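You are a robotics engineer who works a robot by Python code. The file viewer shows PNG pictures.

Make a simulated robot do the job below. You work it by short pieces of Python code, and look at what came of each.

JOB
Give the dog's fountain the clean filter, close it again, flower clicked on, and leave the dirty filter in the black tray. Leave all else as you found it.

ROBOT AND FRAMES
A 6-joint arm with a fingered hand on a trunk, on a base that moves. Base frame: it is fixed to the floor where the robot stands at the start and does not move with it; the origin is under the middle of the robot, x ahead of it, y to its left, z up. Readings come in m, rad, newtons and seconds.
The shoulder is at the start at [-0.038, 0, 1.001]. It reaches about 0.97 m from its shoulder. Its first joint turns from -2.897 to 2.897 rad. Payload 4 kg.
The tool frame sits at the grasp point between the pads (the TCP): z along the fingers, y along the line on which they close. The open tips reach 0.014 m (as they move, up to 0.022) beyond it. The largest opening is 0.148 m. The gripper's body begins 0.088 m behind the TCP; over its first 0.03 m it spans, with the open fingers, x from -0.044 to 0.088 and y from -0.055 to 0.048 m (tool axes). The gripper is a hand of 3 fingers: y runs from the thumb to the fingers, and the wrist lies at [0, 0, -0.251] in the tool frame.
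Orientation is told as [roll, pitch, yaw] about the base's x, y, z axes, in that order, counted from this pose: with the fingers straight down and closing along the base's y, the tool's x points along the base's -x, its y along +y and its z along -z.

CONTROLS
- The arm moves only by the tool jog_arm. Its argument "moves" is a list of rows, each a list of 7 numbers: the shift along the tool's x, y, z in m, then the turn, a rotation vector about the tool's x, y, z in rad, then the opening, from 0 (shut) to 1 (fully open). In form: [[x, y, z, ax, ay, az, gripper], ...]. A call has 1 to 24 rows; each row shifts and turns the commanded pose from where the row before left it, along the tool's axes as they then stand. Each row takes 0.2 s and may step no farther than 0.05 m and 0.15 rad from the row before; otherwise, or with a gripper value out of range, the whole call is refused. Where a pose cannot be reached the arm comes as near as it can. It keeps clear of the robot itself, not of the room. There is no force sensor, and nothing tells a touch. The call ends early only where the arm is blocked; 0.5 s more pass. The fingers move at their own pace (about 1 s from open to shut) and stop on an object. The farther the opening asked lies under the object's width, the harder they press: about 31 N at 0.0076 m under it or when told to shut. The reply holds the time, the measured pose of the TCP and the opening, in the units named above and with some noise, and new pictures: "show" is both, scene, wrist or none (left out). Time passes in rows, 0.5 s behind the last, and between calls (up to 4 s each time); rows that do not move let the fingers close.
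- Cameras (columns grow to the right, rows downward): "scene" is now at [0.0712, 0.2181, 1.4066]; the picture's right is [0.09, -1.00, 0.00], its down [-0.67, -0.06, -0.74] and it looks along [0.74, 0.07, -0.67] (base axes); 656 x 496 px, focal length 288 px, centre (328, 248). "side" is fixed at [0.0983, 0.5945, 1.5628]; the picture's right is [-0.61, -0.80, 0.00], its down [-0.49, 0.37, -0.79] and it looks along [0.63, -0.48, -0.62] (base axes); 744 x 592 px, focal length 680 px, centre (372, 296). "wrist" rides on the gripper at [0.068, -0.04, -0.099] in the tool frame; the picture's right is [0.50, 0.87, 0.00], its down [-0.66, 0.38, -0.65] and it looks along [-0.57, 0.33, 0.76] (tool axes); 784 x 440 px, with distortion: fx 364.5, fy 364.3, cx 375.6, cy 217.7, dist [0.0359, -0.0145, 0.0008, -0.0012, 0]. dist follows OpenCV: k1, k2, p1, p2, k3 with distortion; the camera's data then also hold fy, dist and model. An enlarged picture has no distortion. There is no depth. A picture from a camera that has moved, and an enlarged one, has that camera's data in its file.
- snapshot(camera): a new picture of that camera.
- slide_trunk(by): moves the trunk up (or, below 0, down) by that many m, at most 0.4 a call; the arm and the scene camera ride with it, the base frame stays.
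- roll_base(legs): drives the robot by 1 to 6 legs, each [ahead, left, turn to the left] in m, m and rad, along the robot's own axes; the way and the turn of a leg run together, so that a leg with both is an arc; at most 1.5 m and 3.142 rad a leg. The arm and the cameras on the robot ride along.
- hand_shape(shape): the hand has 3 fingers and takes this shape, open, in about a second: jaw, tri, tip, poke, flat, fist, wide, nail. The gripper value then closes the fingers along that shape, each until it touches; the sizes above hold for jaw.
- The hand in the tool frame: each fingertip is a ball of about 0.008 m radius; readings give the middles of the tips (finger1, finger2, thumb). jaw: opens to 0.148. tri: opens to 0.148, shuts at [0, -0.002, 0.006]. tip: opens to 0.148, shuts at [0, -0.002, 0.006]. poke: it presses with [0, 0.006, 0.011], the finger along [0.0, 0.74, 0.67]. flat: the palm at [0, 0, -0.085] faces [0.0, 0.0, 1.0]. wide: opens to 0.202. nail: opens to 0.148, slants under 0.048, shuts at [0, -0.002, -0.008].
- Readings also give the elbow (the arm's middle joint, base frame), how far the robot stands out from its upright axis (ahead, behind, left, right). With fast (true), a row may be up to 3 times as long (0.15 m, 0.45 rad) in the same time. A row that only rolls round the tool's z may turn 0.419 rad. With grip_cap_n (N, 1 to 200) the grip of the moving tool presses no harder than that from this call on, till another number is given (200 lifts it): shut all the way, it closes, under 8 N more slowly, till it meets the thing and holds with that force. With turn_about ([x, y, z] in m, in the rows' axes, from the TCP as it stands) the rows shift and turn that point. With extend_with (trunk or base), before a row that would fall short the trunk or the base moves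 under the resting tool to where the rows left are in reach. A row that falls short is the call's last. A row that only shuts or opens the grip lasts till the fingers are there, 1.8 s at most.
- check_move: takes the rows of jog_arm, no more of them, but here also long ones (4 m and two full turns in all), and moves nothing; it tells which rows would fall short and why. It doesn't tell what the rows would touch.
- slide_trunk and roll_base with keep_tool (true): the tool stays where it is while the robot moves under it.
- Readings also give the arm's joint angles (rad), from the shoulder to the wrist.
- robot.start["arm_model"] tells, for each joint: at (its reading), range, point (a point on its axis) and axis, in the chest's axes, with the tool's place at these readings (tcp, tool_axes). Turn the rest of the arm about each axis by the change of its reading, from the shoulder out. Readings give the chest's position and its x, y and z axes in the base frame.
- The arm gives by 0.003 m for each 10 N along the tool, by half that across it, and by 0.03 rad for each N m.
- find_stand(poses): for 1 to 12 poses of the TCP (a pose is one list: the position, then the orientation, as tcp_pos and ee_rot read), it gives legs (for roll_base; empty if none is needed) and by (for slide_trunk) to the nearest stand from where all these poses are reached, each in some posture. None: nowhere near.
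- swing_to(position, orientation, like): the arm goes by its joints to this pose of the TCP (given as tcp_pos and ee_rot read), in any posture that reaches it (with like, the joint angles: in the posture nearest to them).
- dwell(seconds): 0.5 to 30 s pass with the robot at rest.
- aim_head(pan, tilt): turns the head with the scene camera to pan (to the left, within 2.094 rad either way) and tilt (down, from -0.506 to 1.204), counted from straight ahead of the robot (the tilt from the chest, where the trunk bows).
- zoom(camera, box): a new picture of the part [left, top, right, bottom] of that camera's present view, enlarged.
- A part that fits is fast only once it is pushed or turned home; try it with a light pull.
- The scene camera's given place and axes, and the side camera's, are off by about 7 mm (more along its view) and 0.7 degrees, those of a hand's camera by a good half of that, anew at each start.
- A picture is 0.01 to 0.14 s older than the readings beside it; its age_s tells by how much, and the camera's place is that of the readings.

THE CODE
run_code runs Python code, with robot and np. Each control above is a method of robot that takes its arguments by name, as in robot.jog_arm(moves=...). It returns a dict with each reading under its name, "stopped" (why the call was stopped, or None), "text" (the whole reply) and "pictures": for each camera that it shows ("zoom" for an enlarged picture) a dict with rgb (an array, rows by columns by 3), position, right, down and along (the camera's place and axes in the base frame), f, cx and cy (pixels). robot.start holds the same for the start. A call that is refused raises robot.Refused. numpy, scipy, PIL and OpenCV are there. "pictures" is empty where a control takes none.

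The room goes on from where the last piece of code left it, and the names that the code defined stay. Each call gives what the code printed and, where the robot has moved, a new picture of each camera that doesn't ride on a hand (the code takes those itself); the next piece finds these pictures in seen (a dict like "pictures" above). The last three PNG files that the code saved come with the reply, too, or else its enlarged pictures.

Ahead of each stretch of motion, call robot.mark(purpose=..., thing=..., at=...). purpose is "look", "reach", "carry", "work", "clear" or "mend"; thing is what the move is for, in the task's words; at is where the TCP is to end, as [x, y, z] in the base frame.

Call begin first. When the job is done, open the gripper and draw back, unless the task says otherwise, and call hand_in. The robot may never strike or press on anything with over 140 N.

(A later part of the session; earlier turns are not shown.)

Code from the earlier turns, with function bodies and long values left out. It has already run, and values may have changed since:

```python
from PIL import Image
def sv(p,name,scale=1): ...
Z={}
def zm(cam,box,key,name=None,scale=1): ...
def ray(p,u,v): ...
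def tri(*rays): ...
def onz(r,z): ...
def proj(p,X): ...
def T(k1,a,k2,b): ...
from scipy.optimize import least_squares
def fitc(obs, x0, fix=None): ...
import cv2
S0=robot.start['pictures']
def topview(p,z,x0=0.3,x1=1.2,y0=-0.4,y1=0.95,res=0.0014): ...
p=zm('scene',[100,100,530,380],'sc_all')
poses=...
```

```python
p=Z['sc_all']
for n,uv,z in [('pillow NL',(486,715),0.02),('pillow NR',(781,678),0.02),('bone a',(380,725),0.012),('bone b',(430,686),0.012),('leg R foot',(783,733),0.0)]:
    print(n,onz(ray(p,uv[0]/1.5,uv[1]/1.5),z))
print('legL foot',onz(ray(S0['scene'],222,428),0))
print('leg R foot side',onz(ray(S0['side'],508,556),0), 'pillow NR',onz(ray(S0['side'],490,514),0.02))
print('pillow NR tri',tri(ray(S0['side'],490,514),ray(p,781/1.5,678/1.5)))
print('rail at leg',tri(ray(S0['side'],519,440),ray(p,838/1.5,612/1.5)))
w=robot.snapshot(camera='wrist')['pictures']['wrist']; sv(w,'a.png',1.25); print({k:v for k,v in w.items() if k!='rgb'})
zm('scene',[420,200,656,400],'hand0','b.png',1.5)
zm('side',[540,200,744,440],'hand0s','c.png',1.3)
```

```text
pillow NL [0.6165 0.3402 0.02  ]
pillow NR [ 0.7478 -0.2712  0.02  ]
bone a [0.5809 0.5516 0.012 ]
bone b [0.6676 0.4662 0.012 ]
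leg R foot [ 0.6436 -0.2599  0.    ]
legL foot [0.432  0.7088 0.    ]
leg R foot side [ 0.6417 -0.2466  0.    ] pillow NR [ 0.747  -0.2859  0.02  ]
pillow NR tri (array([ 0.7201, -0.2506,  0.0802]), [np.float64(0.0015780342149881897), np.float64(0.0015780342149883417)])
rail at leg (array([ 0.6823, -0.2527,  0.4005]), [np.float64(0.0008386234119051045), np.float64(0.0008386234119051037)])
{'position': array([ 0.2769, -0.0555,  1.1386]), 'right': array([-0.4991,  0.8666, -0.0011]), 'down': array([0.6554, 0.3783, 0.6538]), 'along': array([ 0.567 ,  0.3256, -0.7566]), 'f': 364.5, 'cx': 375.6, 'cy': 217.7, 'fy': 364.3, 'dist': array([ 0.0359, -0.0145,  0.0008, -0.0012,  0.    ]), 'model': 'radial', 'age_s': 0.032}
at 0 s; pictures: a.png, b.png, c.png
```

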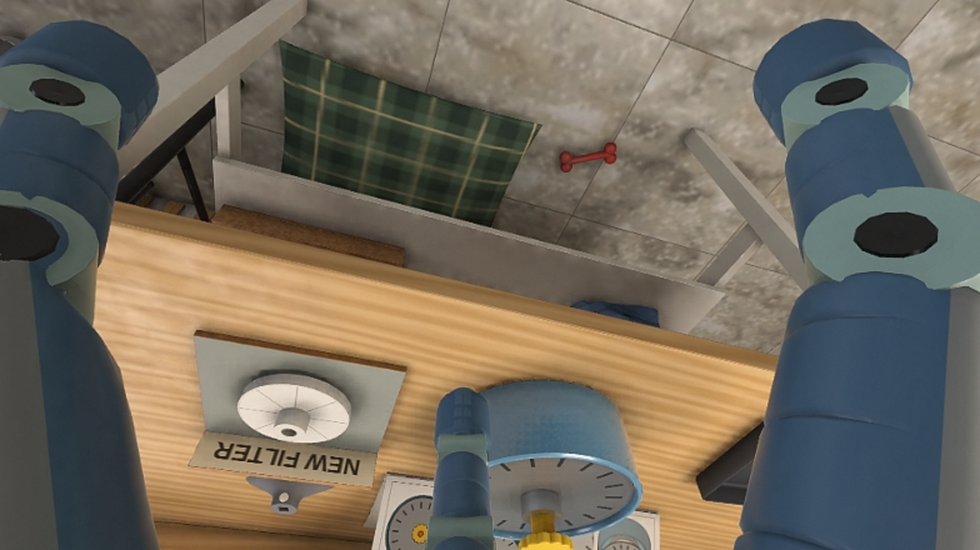

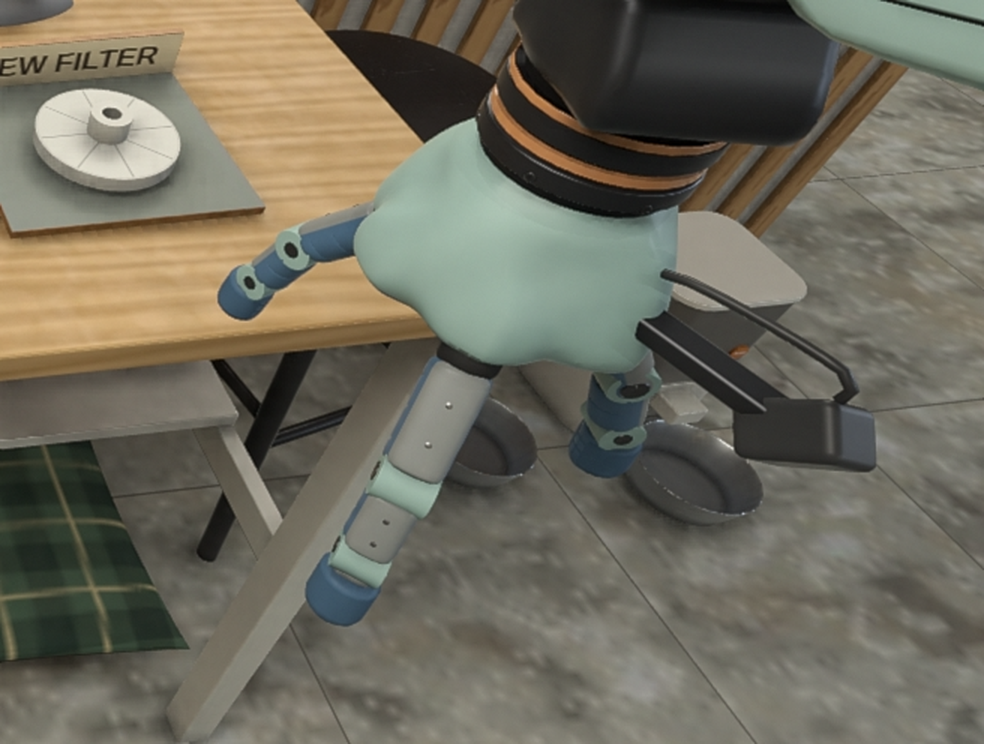

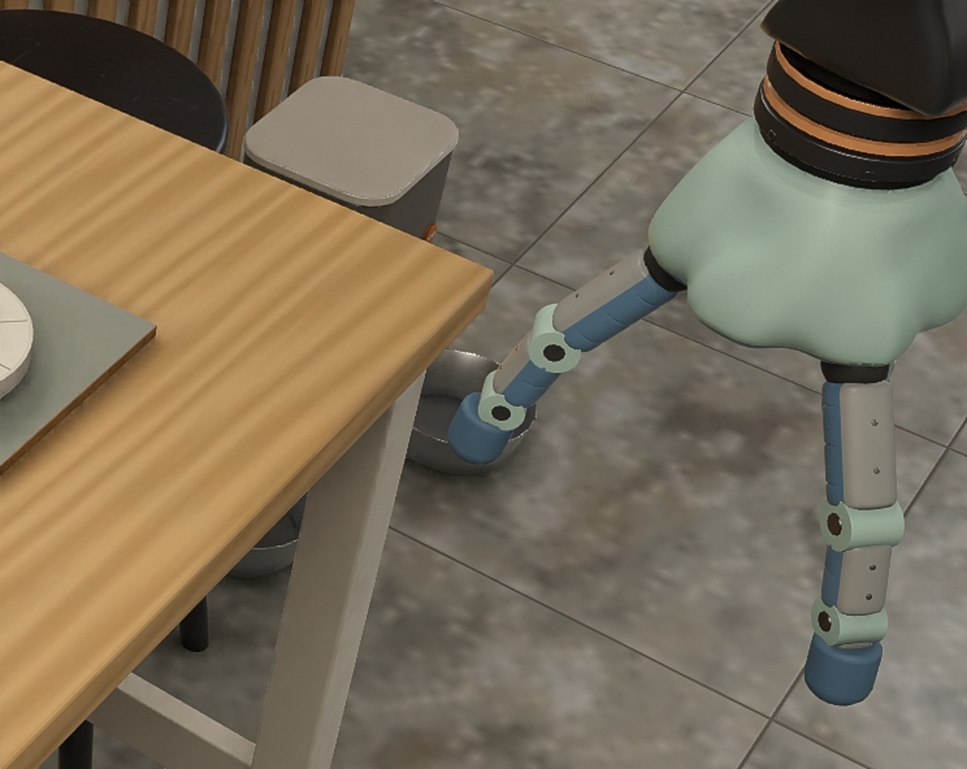

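```python
from scipy.spatial.transform import Rotation as Rot
R0=np.diag([-1.,1,-1])
def Rof(rpy): return Rot.from_euler('xyz',rpy).as_matrix()@R0
AM=robot.start['arm_model']
def fk(q,chest_p,chest_R):
    p=np.array(AM['tcp']);R=np.array(AM['tool_axes']).T
    for i in reversed(range(7)):
        a=np.array(AM['axis'][i])
        if np.linalg.norm(a)<.5: continue
        Ri=Rot.from_rotvec(a/np.linalg.norm(a)*(q[i]-AM['at'][i])).as_matrix(); o=np.array(AM['point'][i])
        p=o+Ri@(p-o);R=Ri@R
    return chest_p+chest_R@p, chest_R@R
cp=np.array(robot.start['chest position']);cR=np.array(robot.start['chest axes']).T
print(fk(AM['at'],cp,cR))
def ik(P,yaw,cp,cR,q0=None):
    q0=np.array(AM['at'] if q0 is None else q0);Rt=Rof([0,0,yaw])
    def res(q):
        p,R=fk(q,cp,cR); return np.r_[p-P,0.3*Rot.from_matrix(R@Rt.T).as_rotvec(),q[2]]
    s=least_squares(res,q0); return s.x,np.linalg.norm(s.fun)
for b in [(0.22,0.095),(0.24,0.10)]:
    print(b)
    for P,yaw in [((.687,.269,1.06),1.1),((.687,.269,.90),1.1),((.745,.007,.885),.7),((.745,.007,1.0),.7),((.57,.585,.885),1.5),((.57,.585,.98),1.5),((.72,-.205,.86),.4),((.72,-.205,.97),.4),((.58,.14,.87),0.9)]:
        q,e=ik(np.array(P),yaw,cp+np.array([b[0],b[1],0]),cR); print(P,np.round(q,2),round(e,4))
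zm('wrist',[130,240,350,420],'w0_n','a.png',1.25)
zm('wrist',[340,280,560,440],'w0_f','b.png',1.25)
```

```text
(array([ 0.3458, -0.0167,  1.0385]), array([[-1.    ,  0.0001,  0.0001],
       [ 0.0001,  1.    ,  0.    ],
       [-0.0001, -0.    , -1.    ]]))
(0.22, 0.095)
(0.687, 0.269, 1.06) [-0.38  0.23  0.    1.31 -0.07  1.41 -2.28] 0.0
(0.687, 0.269, 0.9) [-0.36  0.34 -0.    1.61 -0.08  1.   -2.27] 0.0
(0.745, 0.007, 0.885) [ 0.17  0.44  0.    1.47  0.04  1.03 -2.45] 0.0
(0.745, 0.007, 1.0) [ 0.17  0.35  0.    1.29  0.03  1.31 -2.45] 0.0
(0.57, 0.585, 0.885) [-0.95  0.67  0.    1.19 -0.17  1.17 -2.07] 0.0
(0.57, 0.585, 0.98) [-0.97  0.61 -0.    1.02 -0.17  1.4  -2.08] 0.0
(0.72, -0.205, 0.86) [ 0.54  0.61  0.    1.27  0.11  1.09 -2.55] 0.0
(0.72, -0.205, 0.97) [ 0.55  0.53  0.    1.1   0.11  1.34 -2.54] 0.0
(0.58, 0.14, 0.87) [-0.12  0.08  0.    2.13 -0.04  0.74 -2.32] 0.0
(0.24, 0.1)
(0.687, 0.269, 1.06) [-0.39  0.17 -0.    1.4  -0.08  1.38 -2.28] 0.0
(0.687, 0.269, 0.9) [-0.36  0.29 -0.    1.69 -0.08  0.97 -2.27] 0.0
(0.745, 0.007, 0.885) [ 0.18  0.39 -0.    1.56  0.04  1.   -2.47] 0.0
(0.745, 0.007, 1.0) [ 0.19  0.29  0.    1.38  0.04  1.28 -2.47] 0.0
(0.57, 0.585, 0.885) [-0.97  0.62  0.    1.28 -0.18  1.13 -2.03] 0.0
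(0.57, 0.585, 0.98) [-1.    0.56 -0.    1.12 -0.17  1.36 -2.05] 0.0
(0.72, -0.205, 0.86) [ 0.56  0.58  0.    1.35  0.12  1.05 -2.58] 0.0
(0.72, -0.205, 0.97) [ 0.58  0.48  0.    1.19  0.11  1.31 -2.57] 0.0
(0.58, 0.14, 0.87) [-0.12  0.04  0.    2.19 -0.03  0.72 -2.33] 0.0
at 0 s; pictures: a.png, b.png
```

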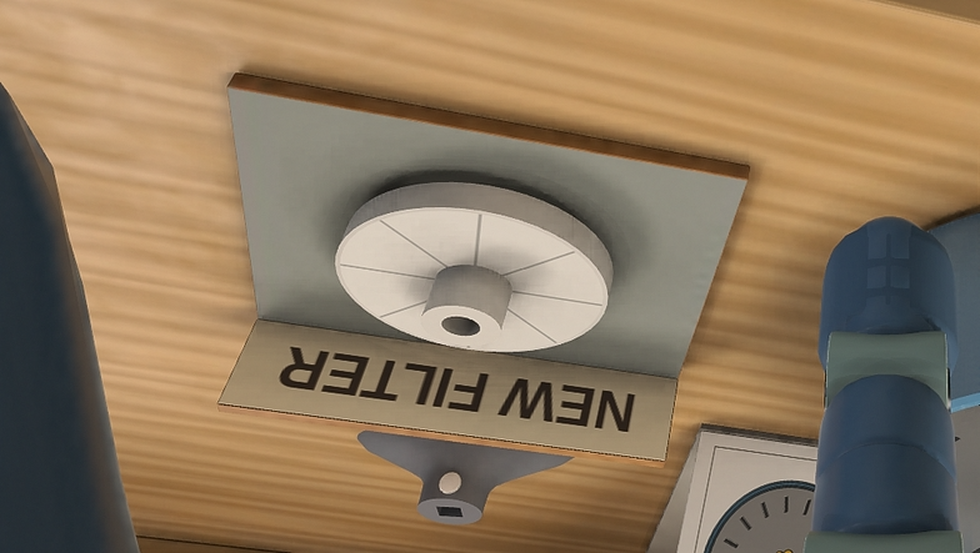

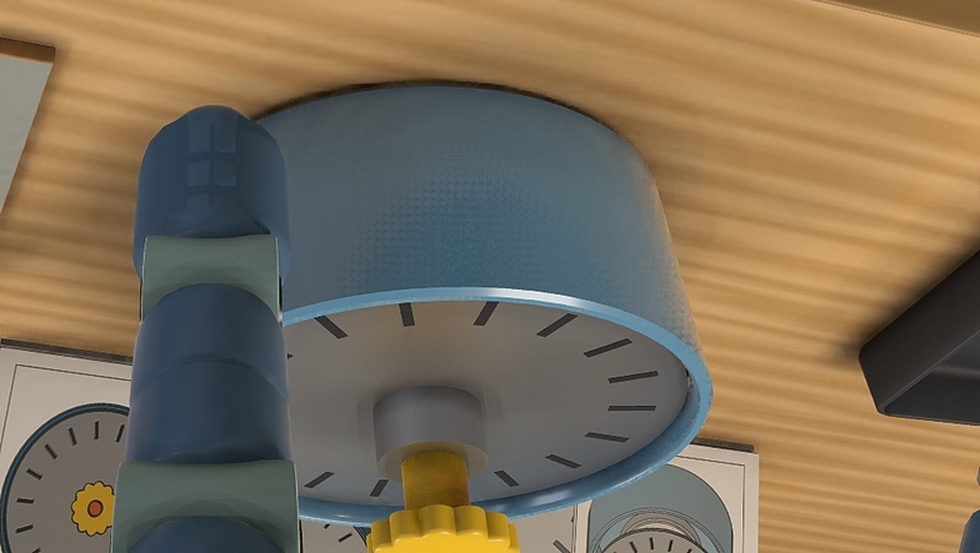

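```python
robot.mark(purpose='reach',thing='flower',at=[0.687,0.269,0.975])
r=robot.roll_base(legs=[[0.22,0.095,0.0]]); print(r['text']); last=r
```

```text
t: 2.1
tcp_pos: [0.5643, 0.08, 1.0385]
ee_rot: [0.0, 0.001, -0.001]
gripper_width: 0.1477
shape: jaw
fingertips: [[0.0714, 0.0409, 0.0058], [-0.0708, 0.0416, 0.0055], [0.0004, -0.0818, 0.0059]]
joint angles: [0.052, -0.175, 0.0, 1.906, 0.01, 1.213, -1.625]
elbow: [0.2262, 0.1003, 1.3731]
trunk travel left (down, up): [-0.15, 0.167]
robot x, y, heading: [0.2202, 0.0943, 0.005]
stands out: [0.428, 0.316, 0.33, 0.26]
chest position: [0.1525, 0.0964, 1.0074]
chest axes: [[0.9806, 0.0, -0.1962], [0.0, 1.0, 0.0], [0.1962, 0.0, 0.9806]]
head pan, tilt: [0.091, 0.733]
at 2 s; pictures: scene, side
```

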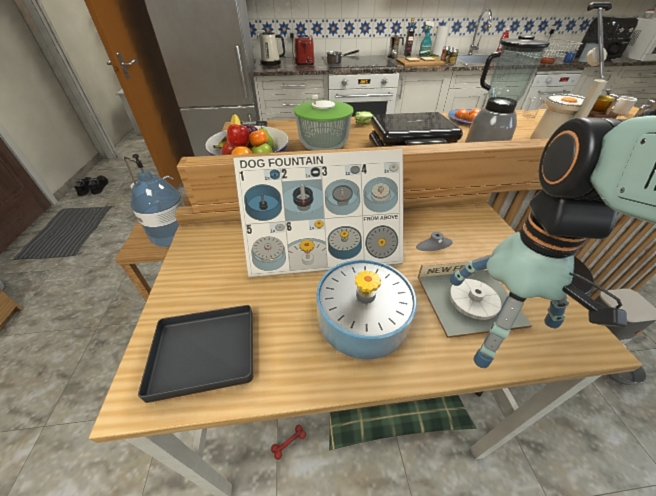

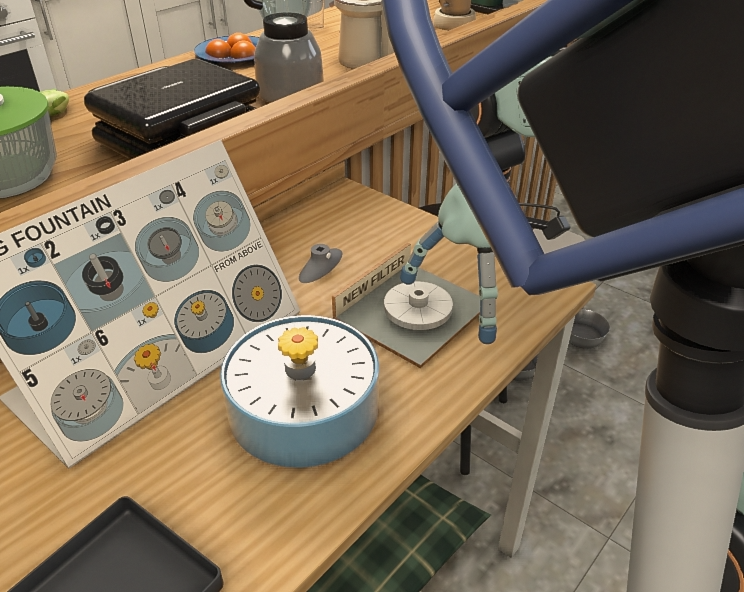

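```python
zm('scene',[310,250,425,360],'sc1_f'); zm('scene',[410,250,540,345],'sc1_n')
Z['w1']=robot.zoom(camera='wrist',box=[0,0,784,440])['pictures']['zoom']
W=0.148
class C: pass
cur=C(); cur.p=np.array([0.5648,0.0800,1.0385]); cur.R=Rof([0,0,0]); cur.g=1.0
def rows_for(samples):
    p,R=cur.p.copy(),cur.R.copy(); rows=[]
    for P,Rn,g in samples:
        rows.append(list(R.T@(P-p))+list(Rot.from_matrix(R.T@Rn).as_rotvec())+[float(np.clip(g,0,1))]); p,R=P,Rn
    return [[float(x) for x in r] for r in rows]
def path(wps,yaw=None,g=None,step=0.04,rnd=0.03,gspan=(0,1),yspan=(0,1),Rt=None,ease=True,n=None):
    pts=[cur.p]+[np.array(w,float) for w in wps]
    dense=[pts[0]]
    for i in range(1,len(pts)-1):
        a,b,c=pts[i-1:i+2]; rr=rnd[i-1] if isinstance(rnd,(list,tuple)) else rnd
        ra=min(rr,np.linalg.norm(b-a)*(0.5 if i>1 else 0.9)); rc=min(rr,np.linalg.norm(c-b)*(0.5 if i<len(pts)-2 else 0.9))
        A=b+(a-b)/np.linalg.norm(a-b)*ra; Cc=b+(c-b)/np.linalg.norm(c-b)*rc
        for t in np.linspace(0,1,12): dense.append((1-t)**2*A+2*t*(1-t)*b+t*t*Cc)
    dense.append(pts[-1]); dense=np.array(dense)
    s=np.r_[0,np.cumsum(np.linalg.norm(np.diff(dense,axis=0),axis=1))]; L=s[-1]
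    R1=Rt if Rt is not None else (cur.R if yaw is None else Rof([0,0,yaw])); rv=Rot.from_matrix(cur.R.T@R1).as_rotvec()
    g1=cur.g if g is None else g
    N=n or 1
    while True:
        w=np.ones(N)
        if ease and N>=4: w[0]=0.55;w[-1]=0.35;w[-2]=0.75
        f=np.cumsum(w)/w.sum()
        fy=np.clip((f-yspan[0])/(yspan[1]-yspan[0]),0,1)
        if n or (np.diff(np.r_[0,f]).max()*L<=step and np.diff(np.r_[0,fy]).max()*np.linalg.norm(rv)<=0.145): break
        N+=1
    out=[]
    for a,b in zip(f,fy):
        P=np.array([np.interp(a*L,s,dense[:,k]) for k in range(3)])
        out.append((P,cur.R@Rot.from_rotvec(rv*b).as_matrix(),cur.g+(g1-cur.g)*np.clip((a-gspan[0])/(gspan[1]-gspan[0]),0,1)))
    return out
def tipsW(r): return np.array(r['tcp_pos'])+np.array(r['fingertips'])@Rof(r['ee_rot']).T
def circ(P):
    P=np.array(P);A=np.c_[2*P[:,:2],np.ones(3)];x=np.linalg.solve(A,(P[:,:2]**2).sum(1)); return np.r_[x[:2],P[:,2].mean()],np.sqrt(x[2]+x[0]**2+x[1]**2)
def rep(r):
    print('t',r['t'],'stopped',r['stopped'],'| cmd',cur.p,'tcp',r['tcp_pos'],'rot',r['ee_rot'],'w',r['gripper_width'])
    print('  tips',r['fingertips'],'circle tool',circ(r['fingertips']),'world',circ(tipsW(r))[0],'chest',r['chest position'])
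def run(samples,**kw):
    global last
    assert len(samples)<=24,len(samples)
    r=robot.jog_arm(moves=rows_for(samples),**kw); last=r
    cur.p,cur.R,cur.g=samples[-1][0].copy(),samples[-1][1].copy(),samples[-1][2]
    rep(r)
    if r['stopped']: print(r['text'])
    return r
def hold(g,n=1): return [(cur.p.copy(),cur.R.copy(),g)]*n
s=path([[0.687,0.269,1.02]],yaw=1.1,g=0.082/W); print(len(s))
r=run(s,show='wrist'); print(r['text'])
sv(r['pictures']['wrist'],'a.png',1.25)
zm('scene',[320,200,430,310],'sc2','b.png',1.5)
zm('side',[215,230,385,400],'si2','c.png',1.3)
```

```text
9
t 4.3 stopped None | cmd [0.687 0.269 1.02 ] tcp [0.6853, 0.2712, 1.0177] rot [0.002, 0.002, 1.105] w 0.0844
  tips [[0.0423, 0.0251, 0.0064], [-0.042, 0.0252, 0.0065], [-0.0003, -0.0499, 0.006]] circle tool (array([ 0.0001, -0.0005,  0.0063]), np.float64(0.049361892241654916)) world [0.6857 0.2708 1.0114] chest [0.1528, 0.0967, 1.0073]
t: 4.3
tcp_pos: [0.6853, 0.2712, 1.0177]
ee_rot: [0.002, 0.002, 1.105]
gripper_width: 0.0844
shape: jaw
fingertips: [[0.0423, 0.0251, 0.0064], [-0.042, 0.0252, 0.0065], [-0.0003, -0.0499, 0.006]]
joint angles: [-0.375, 0.244, 0.0, 1.414, -0.075, 1.304, -2.286]
elbow: [0.3668, 0.143, 1.3281]
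joints allow a turn about the tool's z of: [5.236, -0.698]
trunk travel left (down, up): [-0.15, 0.167]
robot x, y, heading: [0.2207, 0.0946, 0.005]
stands out: [0.542, 0.316, 0.33, 0.26]
chest position: [0.1528, 0.0967, 1.0073]
chest axes: [[0.9806, 0.0, -0.196], [0.0, 1.0, 0.0], [0.196, 0.0, 0.9806]]
head pan, tilt: [0.091, 0.733]
at 4 s; pictures: scene, side, a.png, b.png, c.png
```

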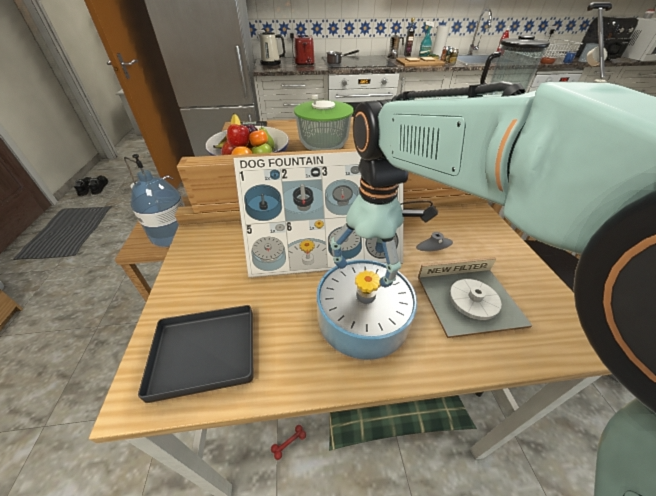

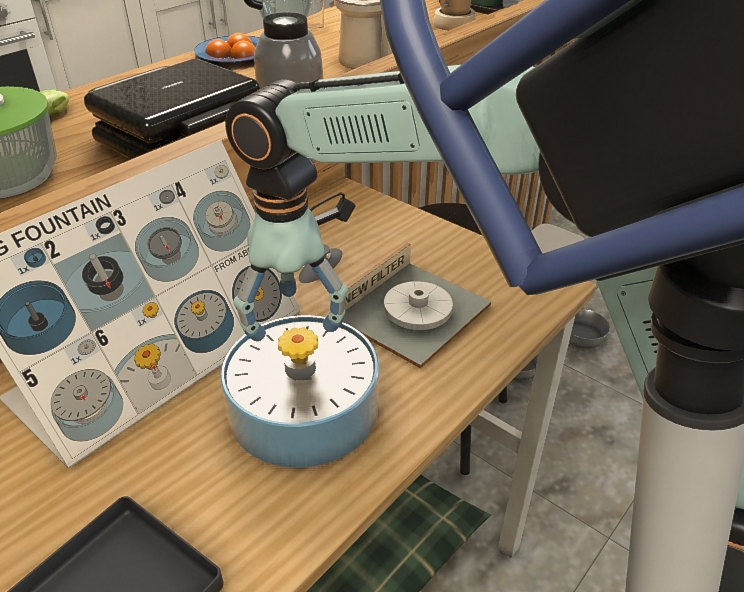

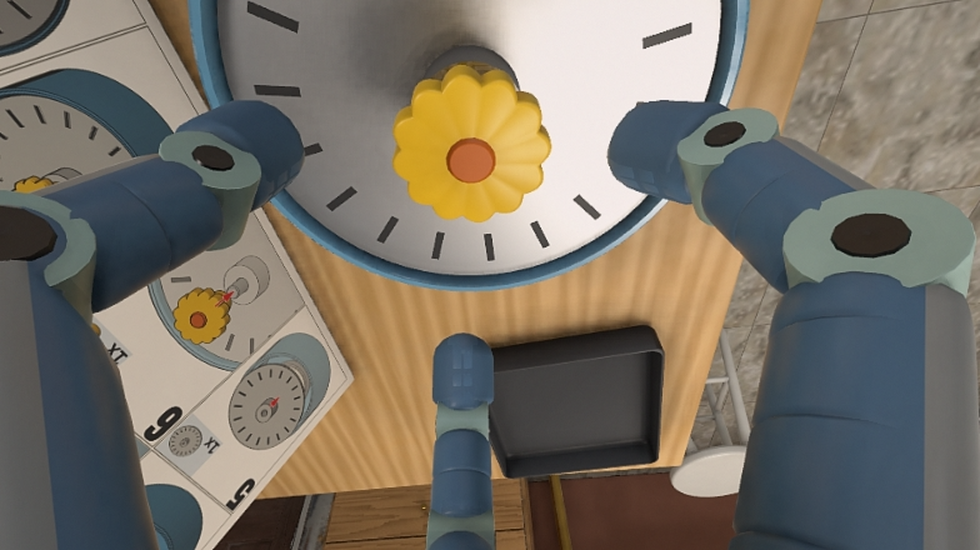

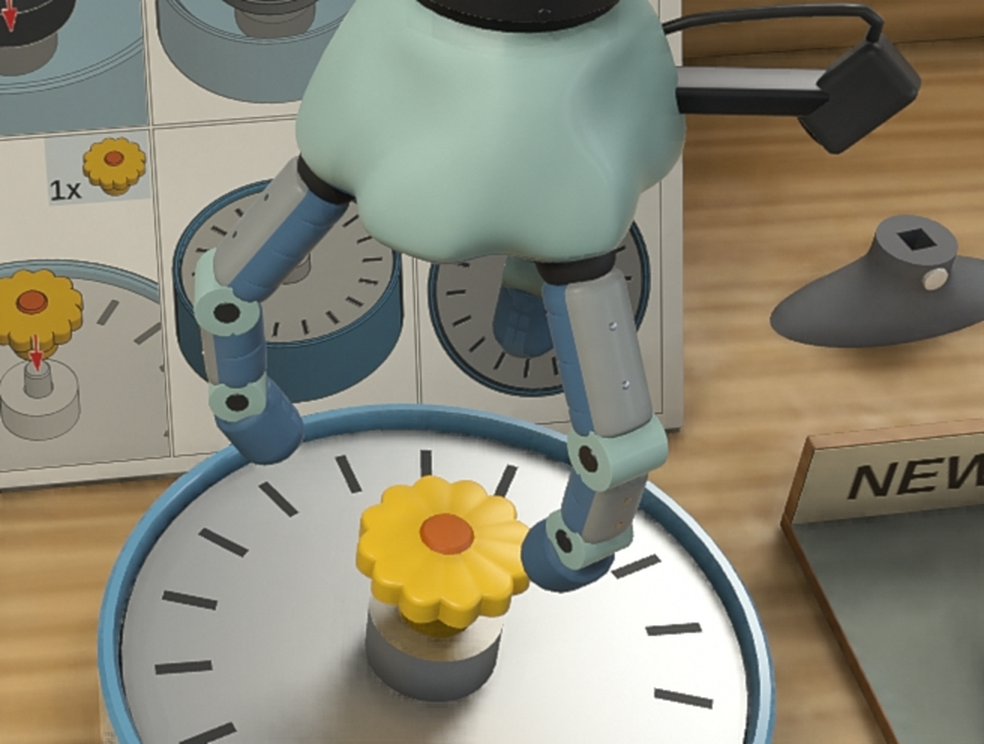

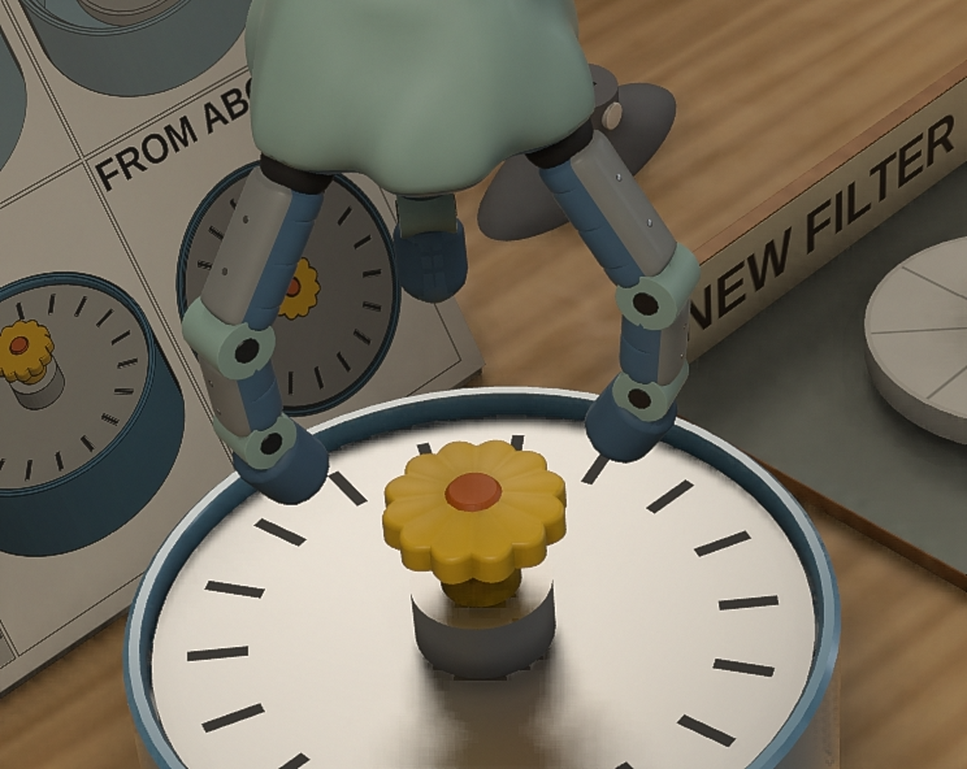

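```python
r=robot.zoom(camera='wrist',box=[100,0,660,340]); Z['w2']=r['pictures']['zoom']; print(r['text'])
r2=robot.snapshot(camera='wrist'); print(r2['text'])
R2=last
def ov(key,name,scale,tips=None,circles=(),pts=()):
    p=Z[key]; im=cv2.resize(p['rgb'],None,fx=scale,fy=scale,interpolation=cv2.INTER_CUBIC)
    if tips is not None:
        for t in tips:
            uv=proj(p,t)*scale; d=(t-p['position'])@p['along']
            cv2.circle(im,(int(uv[0]*16),int(uv[1]*16)),int(16*scale*0.008*p['f']/d),(255,0,0),1,cv2.LINE_AA,4)
            cv2.circle(im,(int(uv[0]),int(uv[1])),1,(255,0,0),-1)
    for c in circles:
        a=np.linspace(0,2*np.pi,90); P=np.c_[c[0]+c[3]*np.cos(a),c[1]+c[3]*np.sin(a),np.full(90,c[2])]
        for u in proj(p,P)*scale: cv2.circle(im,(int(round(u[0])),int(round(u[1]))),1,(0,255,0),-1)
    for P in pts:
        u=proj(p,P)*scale; cv2.drawMarker(im,(int(u[0]),int(u[1])),(255,0,255),0,10,1)
    Image.fromarray(im).save(name)
tp=tipsW(last)
cs=[(0.6868,0.269,0.9685,0.0266),(0.6868,0.269,0.9726,0.0065),(0.6875,0.2685,0.922,0.107)]
ov('w2','a.png',1.25,tp,cs); ov('sc2','b.png',1.5,tp,cs); ov('si2','c.png',1.3,tp,cs)
print({k:v for k,v in Z['w2'].items() if k!='rgb'})
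```

```text
1.31 times; it has an f, cx and cy of its own
taken
{'position': array([0.6907, 0.1912, 1.1185]), 'right': array([-0.9984, -0.0564,  0.0042]), 'down': array([-0.04  ,  0.7575,  0.6517]), 'along': array([-0.0399,  0.6505, -0.7584]), 'f': 478.7, 'cx': 385.4, 'cy': 283.3, 'age_s': 0.041}
at 4 s; pictures: a.png, b.png, c.png
```

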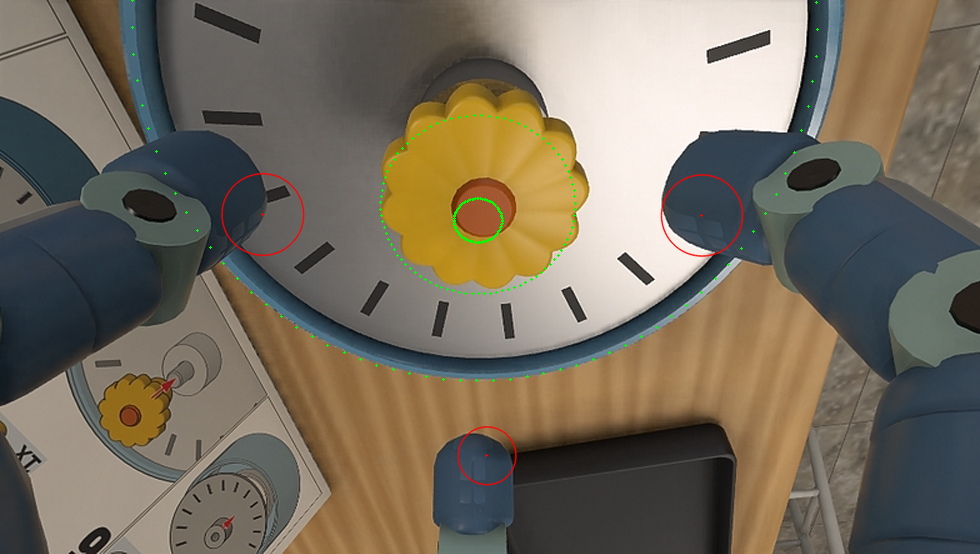

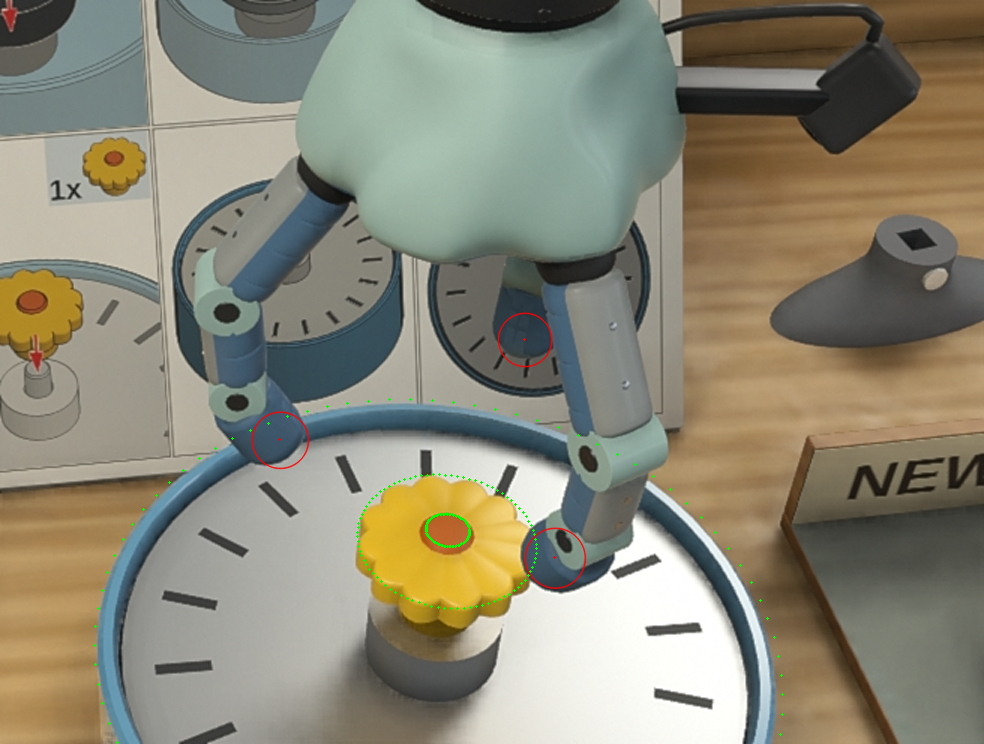

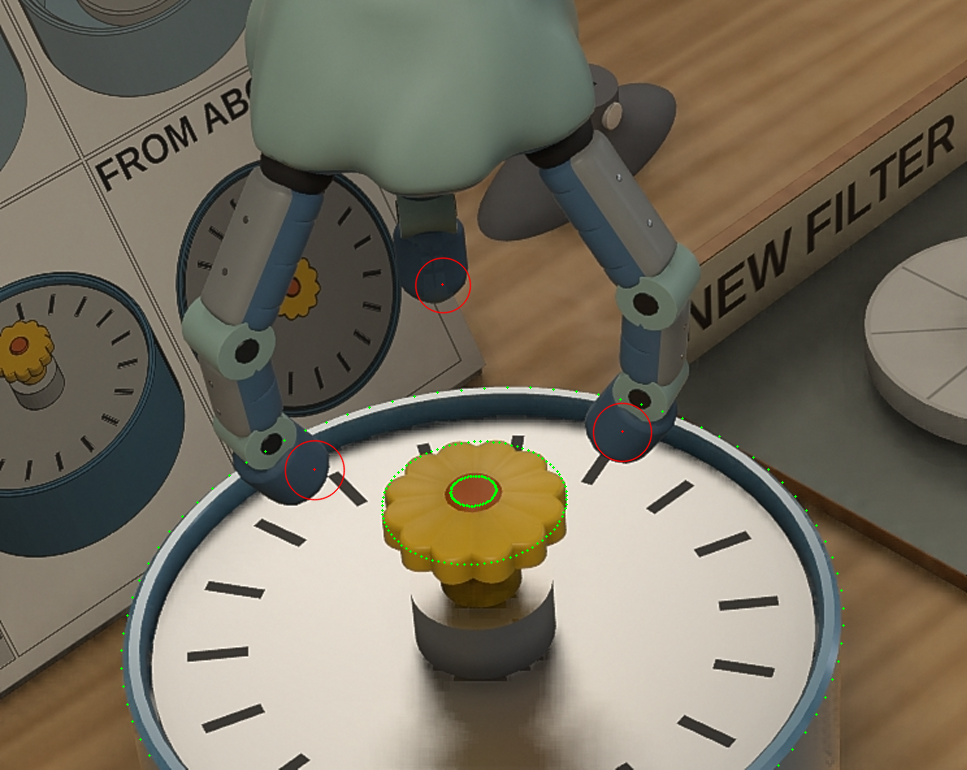

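```python
from scipy import ndimage as ndi
def slots(key,c,z,rin=0.068,rout=0.095):
    p=Z[key]; g=p['rgb'].astype(float).mean(2)
    H,Wd=g.shape; vv,uu=np.mgrid[0:H,0:Wd]
    d=np.array(p['along'])+np.array(p['right'])*((uu+.5-p['cx'])/p['f'])[...,None]+np.array(p['down'])*((vv+.5-p['cy'])/p['f'])[...,None]
    P=np.array(p['position'])+d*((z-p['position'][2])/d[...,2])[...,None]
    rr=np.hypot(P[...,0]-c[0],P[...,1]-c[1])
    bg=ndi.grey_closing(ndi.gaussian_filter(g,0.8),size=(25,25))
    m=(g<bg*0.66)&(rr>rin-0.008)&(rr<rout+0.002)&(np.ptp(p['rgb'].astype(int),axis=2)<22)
    lab,n=ndi.label(m); out=[]
    for i in range(1,n+1):
        k=lab==i
        if k.sum()<40: continue
        Q=P[k][:,:2]; mu=Q.mean(0); ev=np.sqrt(np.linalg.eigvalsh(np.cov(Q.T))*12)
        if 0.0155<ev[1]<0.0205 and ev[0]<0.005:
            out.append((np.degrees(np.arctan2(mu[1]-c[1],mu[0]-c[0])),np.hypot(*(mu-c[:2])),proj(p,[mu[0],mu[1],z]),ev))
    return sorted(out,key=lambda t:t[0])
SL={}
for k in ['sc_f','si_f','sc1_f','w0_f','w2','sc2','si2']:
    SL[k]=slots(k,np.array([0.687,0.269]),0.917); print(k,[(round(a,1),round(b,4)) for a,b,_,_ in SL[k]])
def blob(key,s,u,v,rad=16):
    g=Z[key]['rgb'].astype(float); u/=s;v/=s
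    gg=g[...,1]; u0,v0=int(u),int(v)
    sub=gg[max(v0-rad,0):v0+rad+1,max(u0-rad,0):u0+rad+1]; c=gg[v0,u0]
    m=sub<c+0.5*(np.percentile(sub,70)-c); m=ndi.binary_opening(m,iterations=1); lab,n=ndi.label(m); k=lab==lab[v0-max(v0-rad,0),u0-max(u0-rad,0)]
    y,x=ndi.center_of_mass(k); return np.array([x+max(u0-rad,0)+.5,y+max(v0-rad,0)+.5])*s,k.sum()
for a in [('sc2',1.5,236,402),('sc2',1.5,227,313),('sc2',1.5,564,541),('sc2',1.5,588,458),('si2',1.3,271,443),('si2',1.3,246,351),('si2',1.3,638,398),('si2',1.3,645,304)]: print(a,blob(*a))
for a in [('w2',1.25,149,206),('w2',1.25,813,174)]: print(a,blob(*a,rad=30))
sv(Z['sc1_n'],'a.png',1.5); sv(Z['w1'],'b.png',1.25); sv(Z['sc1_f'],'c.png',1.5)
```

```text
sc_f [(np.float64(-179.4), np.float64(0.0799)), (np.float64(-159.6), np.float64(0.0797)), (np.float64(-139.9), np.float64(0.0794)), (np.float64(-120.0), np.float64(0.079)), (np.float64(-100.0), np.float64(0.0787)), (np.float64(-79.9), np.float64(0.0783)), (np.float64(-59.8), np.float64(0.0782)), (np.float64(-39.6), np.float64(0.0779)), (np.float64(41.2), np.float64(0.0782)), (np.float64(61.4), np.float64(0.0785)), (np.float64(81.4), np.float64(0.0787)), (np.float64(101.4), np.float64(0.079)), (np.float64(121.3), np.float64(0.0794)), (np.float64(141.1), np.float64(0.0797)), (np.float64(160.9), np.float64(0.0799))]
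si_f [(np.float64(-179.3), np.float64(0.0795)), (np.float64(-159.3), np.float64(0.0794)), (np.float64(-139.2), np.float64(0.0794)), (np.float64(-119.1), np.float64(0.0795)), (np.float64(-99.1), np.float64(0.0796)), (np.float64(-79.1), np.float64(0.0798)), (np.float64(-59.2), np.float64(0.08)), (np.float64(0.4), np.float64(0.0799)), (np.float64(20.3), np.float64(0.0797)), (np.float64(40.3), np.float64(0.0795)), (np.float64(60.4), np.float64(0.0792)), (np.float64(80.5), np.float64(0.0792)), (np.float64(100.7), np.float64(0.0793)), (np.float64(120.7), np.float64(0.0794)), (np.float64(140.7), np.float64(0.0794)), (np.float64(160.7), np.float64(0.0795))]
sc1_f [(np.float64(-179.5), np.float64(0.0792)), (np.float64(-159.5), np.float64(0.0791)), (np.float64(-139.6), np.float64(0.0787)), (np.float64(-119.6), np.float64(0.0788)), (np.float64(-99.6), np.float64(0.0784)), (np.float64(-79.5), np.float64(0.0783)), (np.float64(-59.4), np.float64(0.0782)), (np.float64(-39.3), np.float64(0.0782)), (np.float64(20.9), np.float64(0.0784)), (np.float64(41.0), np.float64(0.0784)), (np.float64(61.1), np.float64(0.0787)), (np.float64(81.0), np.float64(0.0789)), (np.float64(101.0), np.float64(0.0788)), (np.float64(120.9), np.float64(0.079)), (np.float64(140.8), np.float64(0.0792)), (np.float64(160.6), np.float64(0.0792))]
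w0_f [(np.float64(-160.6), np.float64(0.077)), (np.float64(-139.5), np.float64(0.0764)), (np.float64(-118.4), np.float64(0.0769)), (np.float64(1.9), np.float64(0.0825)), (np.float64(21.5), np.float64(0.0824)), (np.float64(60.7), np.float64(0.0826)), (np.float64(80.2), np.float64(0.0826)), (np.float64(99.6), np.float64(0.0824)), (np.float64(119.0), np.float64(0.082)), (np.float64(138.5), np.float64(0.0812)), (np.float64(158.4), np.float64(0.0799)), (np.float64(178.7), np.float64(0.0786))]
w2 [(np.float64(-156.8), np.float64(0.0859)), (np.float64(-22.5), np.float64(0.0831)), (np.float64(-2.4), np.float64(0.0814)), (np.float64(38.9), np.float64(0.0784)), (np.float64(60.0), np.float64(0.0776)), (np.float64(81.3), np.float64(0.0774)), (np.float64(102.5), np.float64(0.078)), (np.float64(123.5), np.float64(0.0791)), (np.float64(144.1), np.float64(0.0808))]
sc2 [(np.float64(-99.6), np.float64(0.0786)), (np.float64(-79.5), np.float64(0.0786)), (np.float64(-59.4), np.float64(0.0785)), (np.float64(20.8), np.float64(0.0782)), (np.float64(40.9), np.float64(0.0783)), (np.float64(61.0), np.float64(0.0783)), (np.float64(81.0), np.float64(0.0786)), (np.float64(101.0), np.float64(0.0789)), (np.float64(120.8), np.float64(0.0777))]
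si2 [(np.float64(-159.3), np.float64(0.0794)), (np.float64(-139.2), np.float64(0.0794)), (np.float64(-119.2), np.float64(0.0795)), (np.float64(-99.1), np.float64(0.0796)), (np.float64(-79.1), np.float64(0.0798)), (np.float64(20.3), np.float64(0.0796)), (np.float64(40.3), np.float64(0.0794)), (np.float64(60.4), np.float64(0.0793)), (np.float64(80.6), np.float64(0.0793))]
('sc2', 1.5, 236, 402) (array([237.2978, 402.6728]), np.int64(136))
('sc2', 1.5, 227, 313) (array([226.857 , 313.0067]), np.int64(187))
('sc2', 1.5, 564, 541) (array([563.4777, 541.1518]), np.int64(112))
('sc2', 1.5, 588, 458) (array([587.9952, 459.4597]), np.int64(155))
('si2', 1.3, 271, 443) (array([271.7442, 444.335 ]), np.int64(206))
('si2', 1.3, 246, 351) (array([247.23 , 351.485]), np.int64(260))
('si2', 1.3, 638, 398) (array([639.6901, 399.2158]), np.int64(202))
('si2', 1.3, 645, 304) (array([645.6919, 304.462 ]), np.int64(258))
('w2', 1.25, 149, 206) (array([150.1578, 205.8489]), np.int64(832))
('w2', 1.25, 813, 174) (array([813.5172, 174.9908]), np.int64(816))
at 4 s; pictures: a.png, b.png, c.png
```

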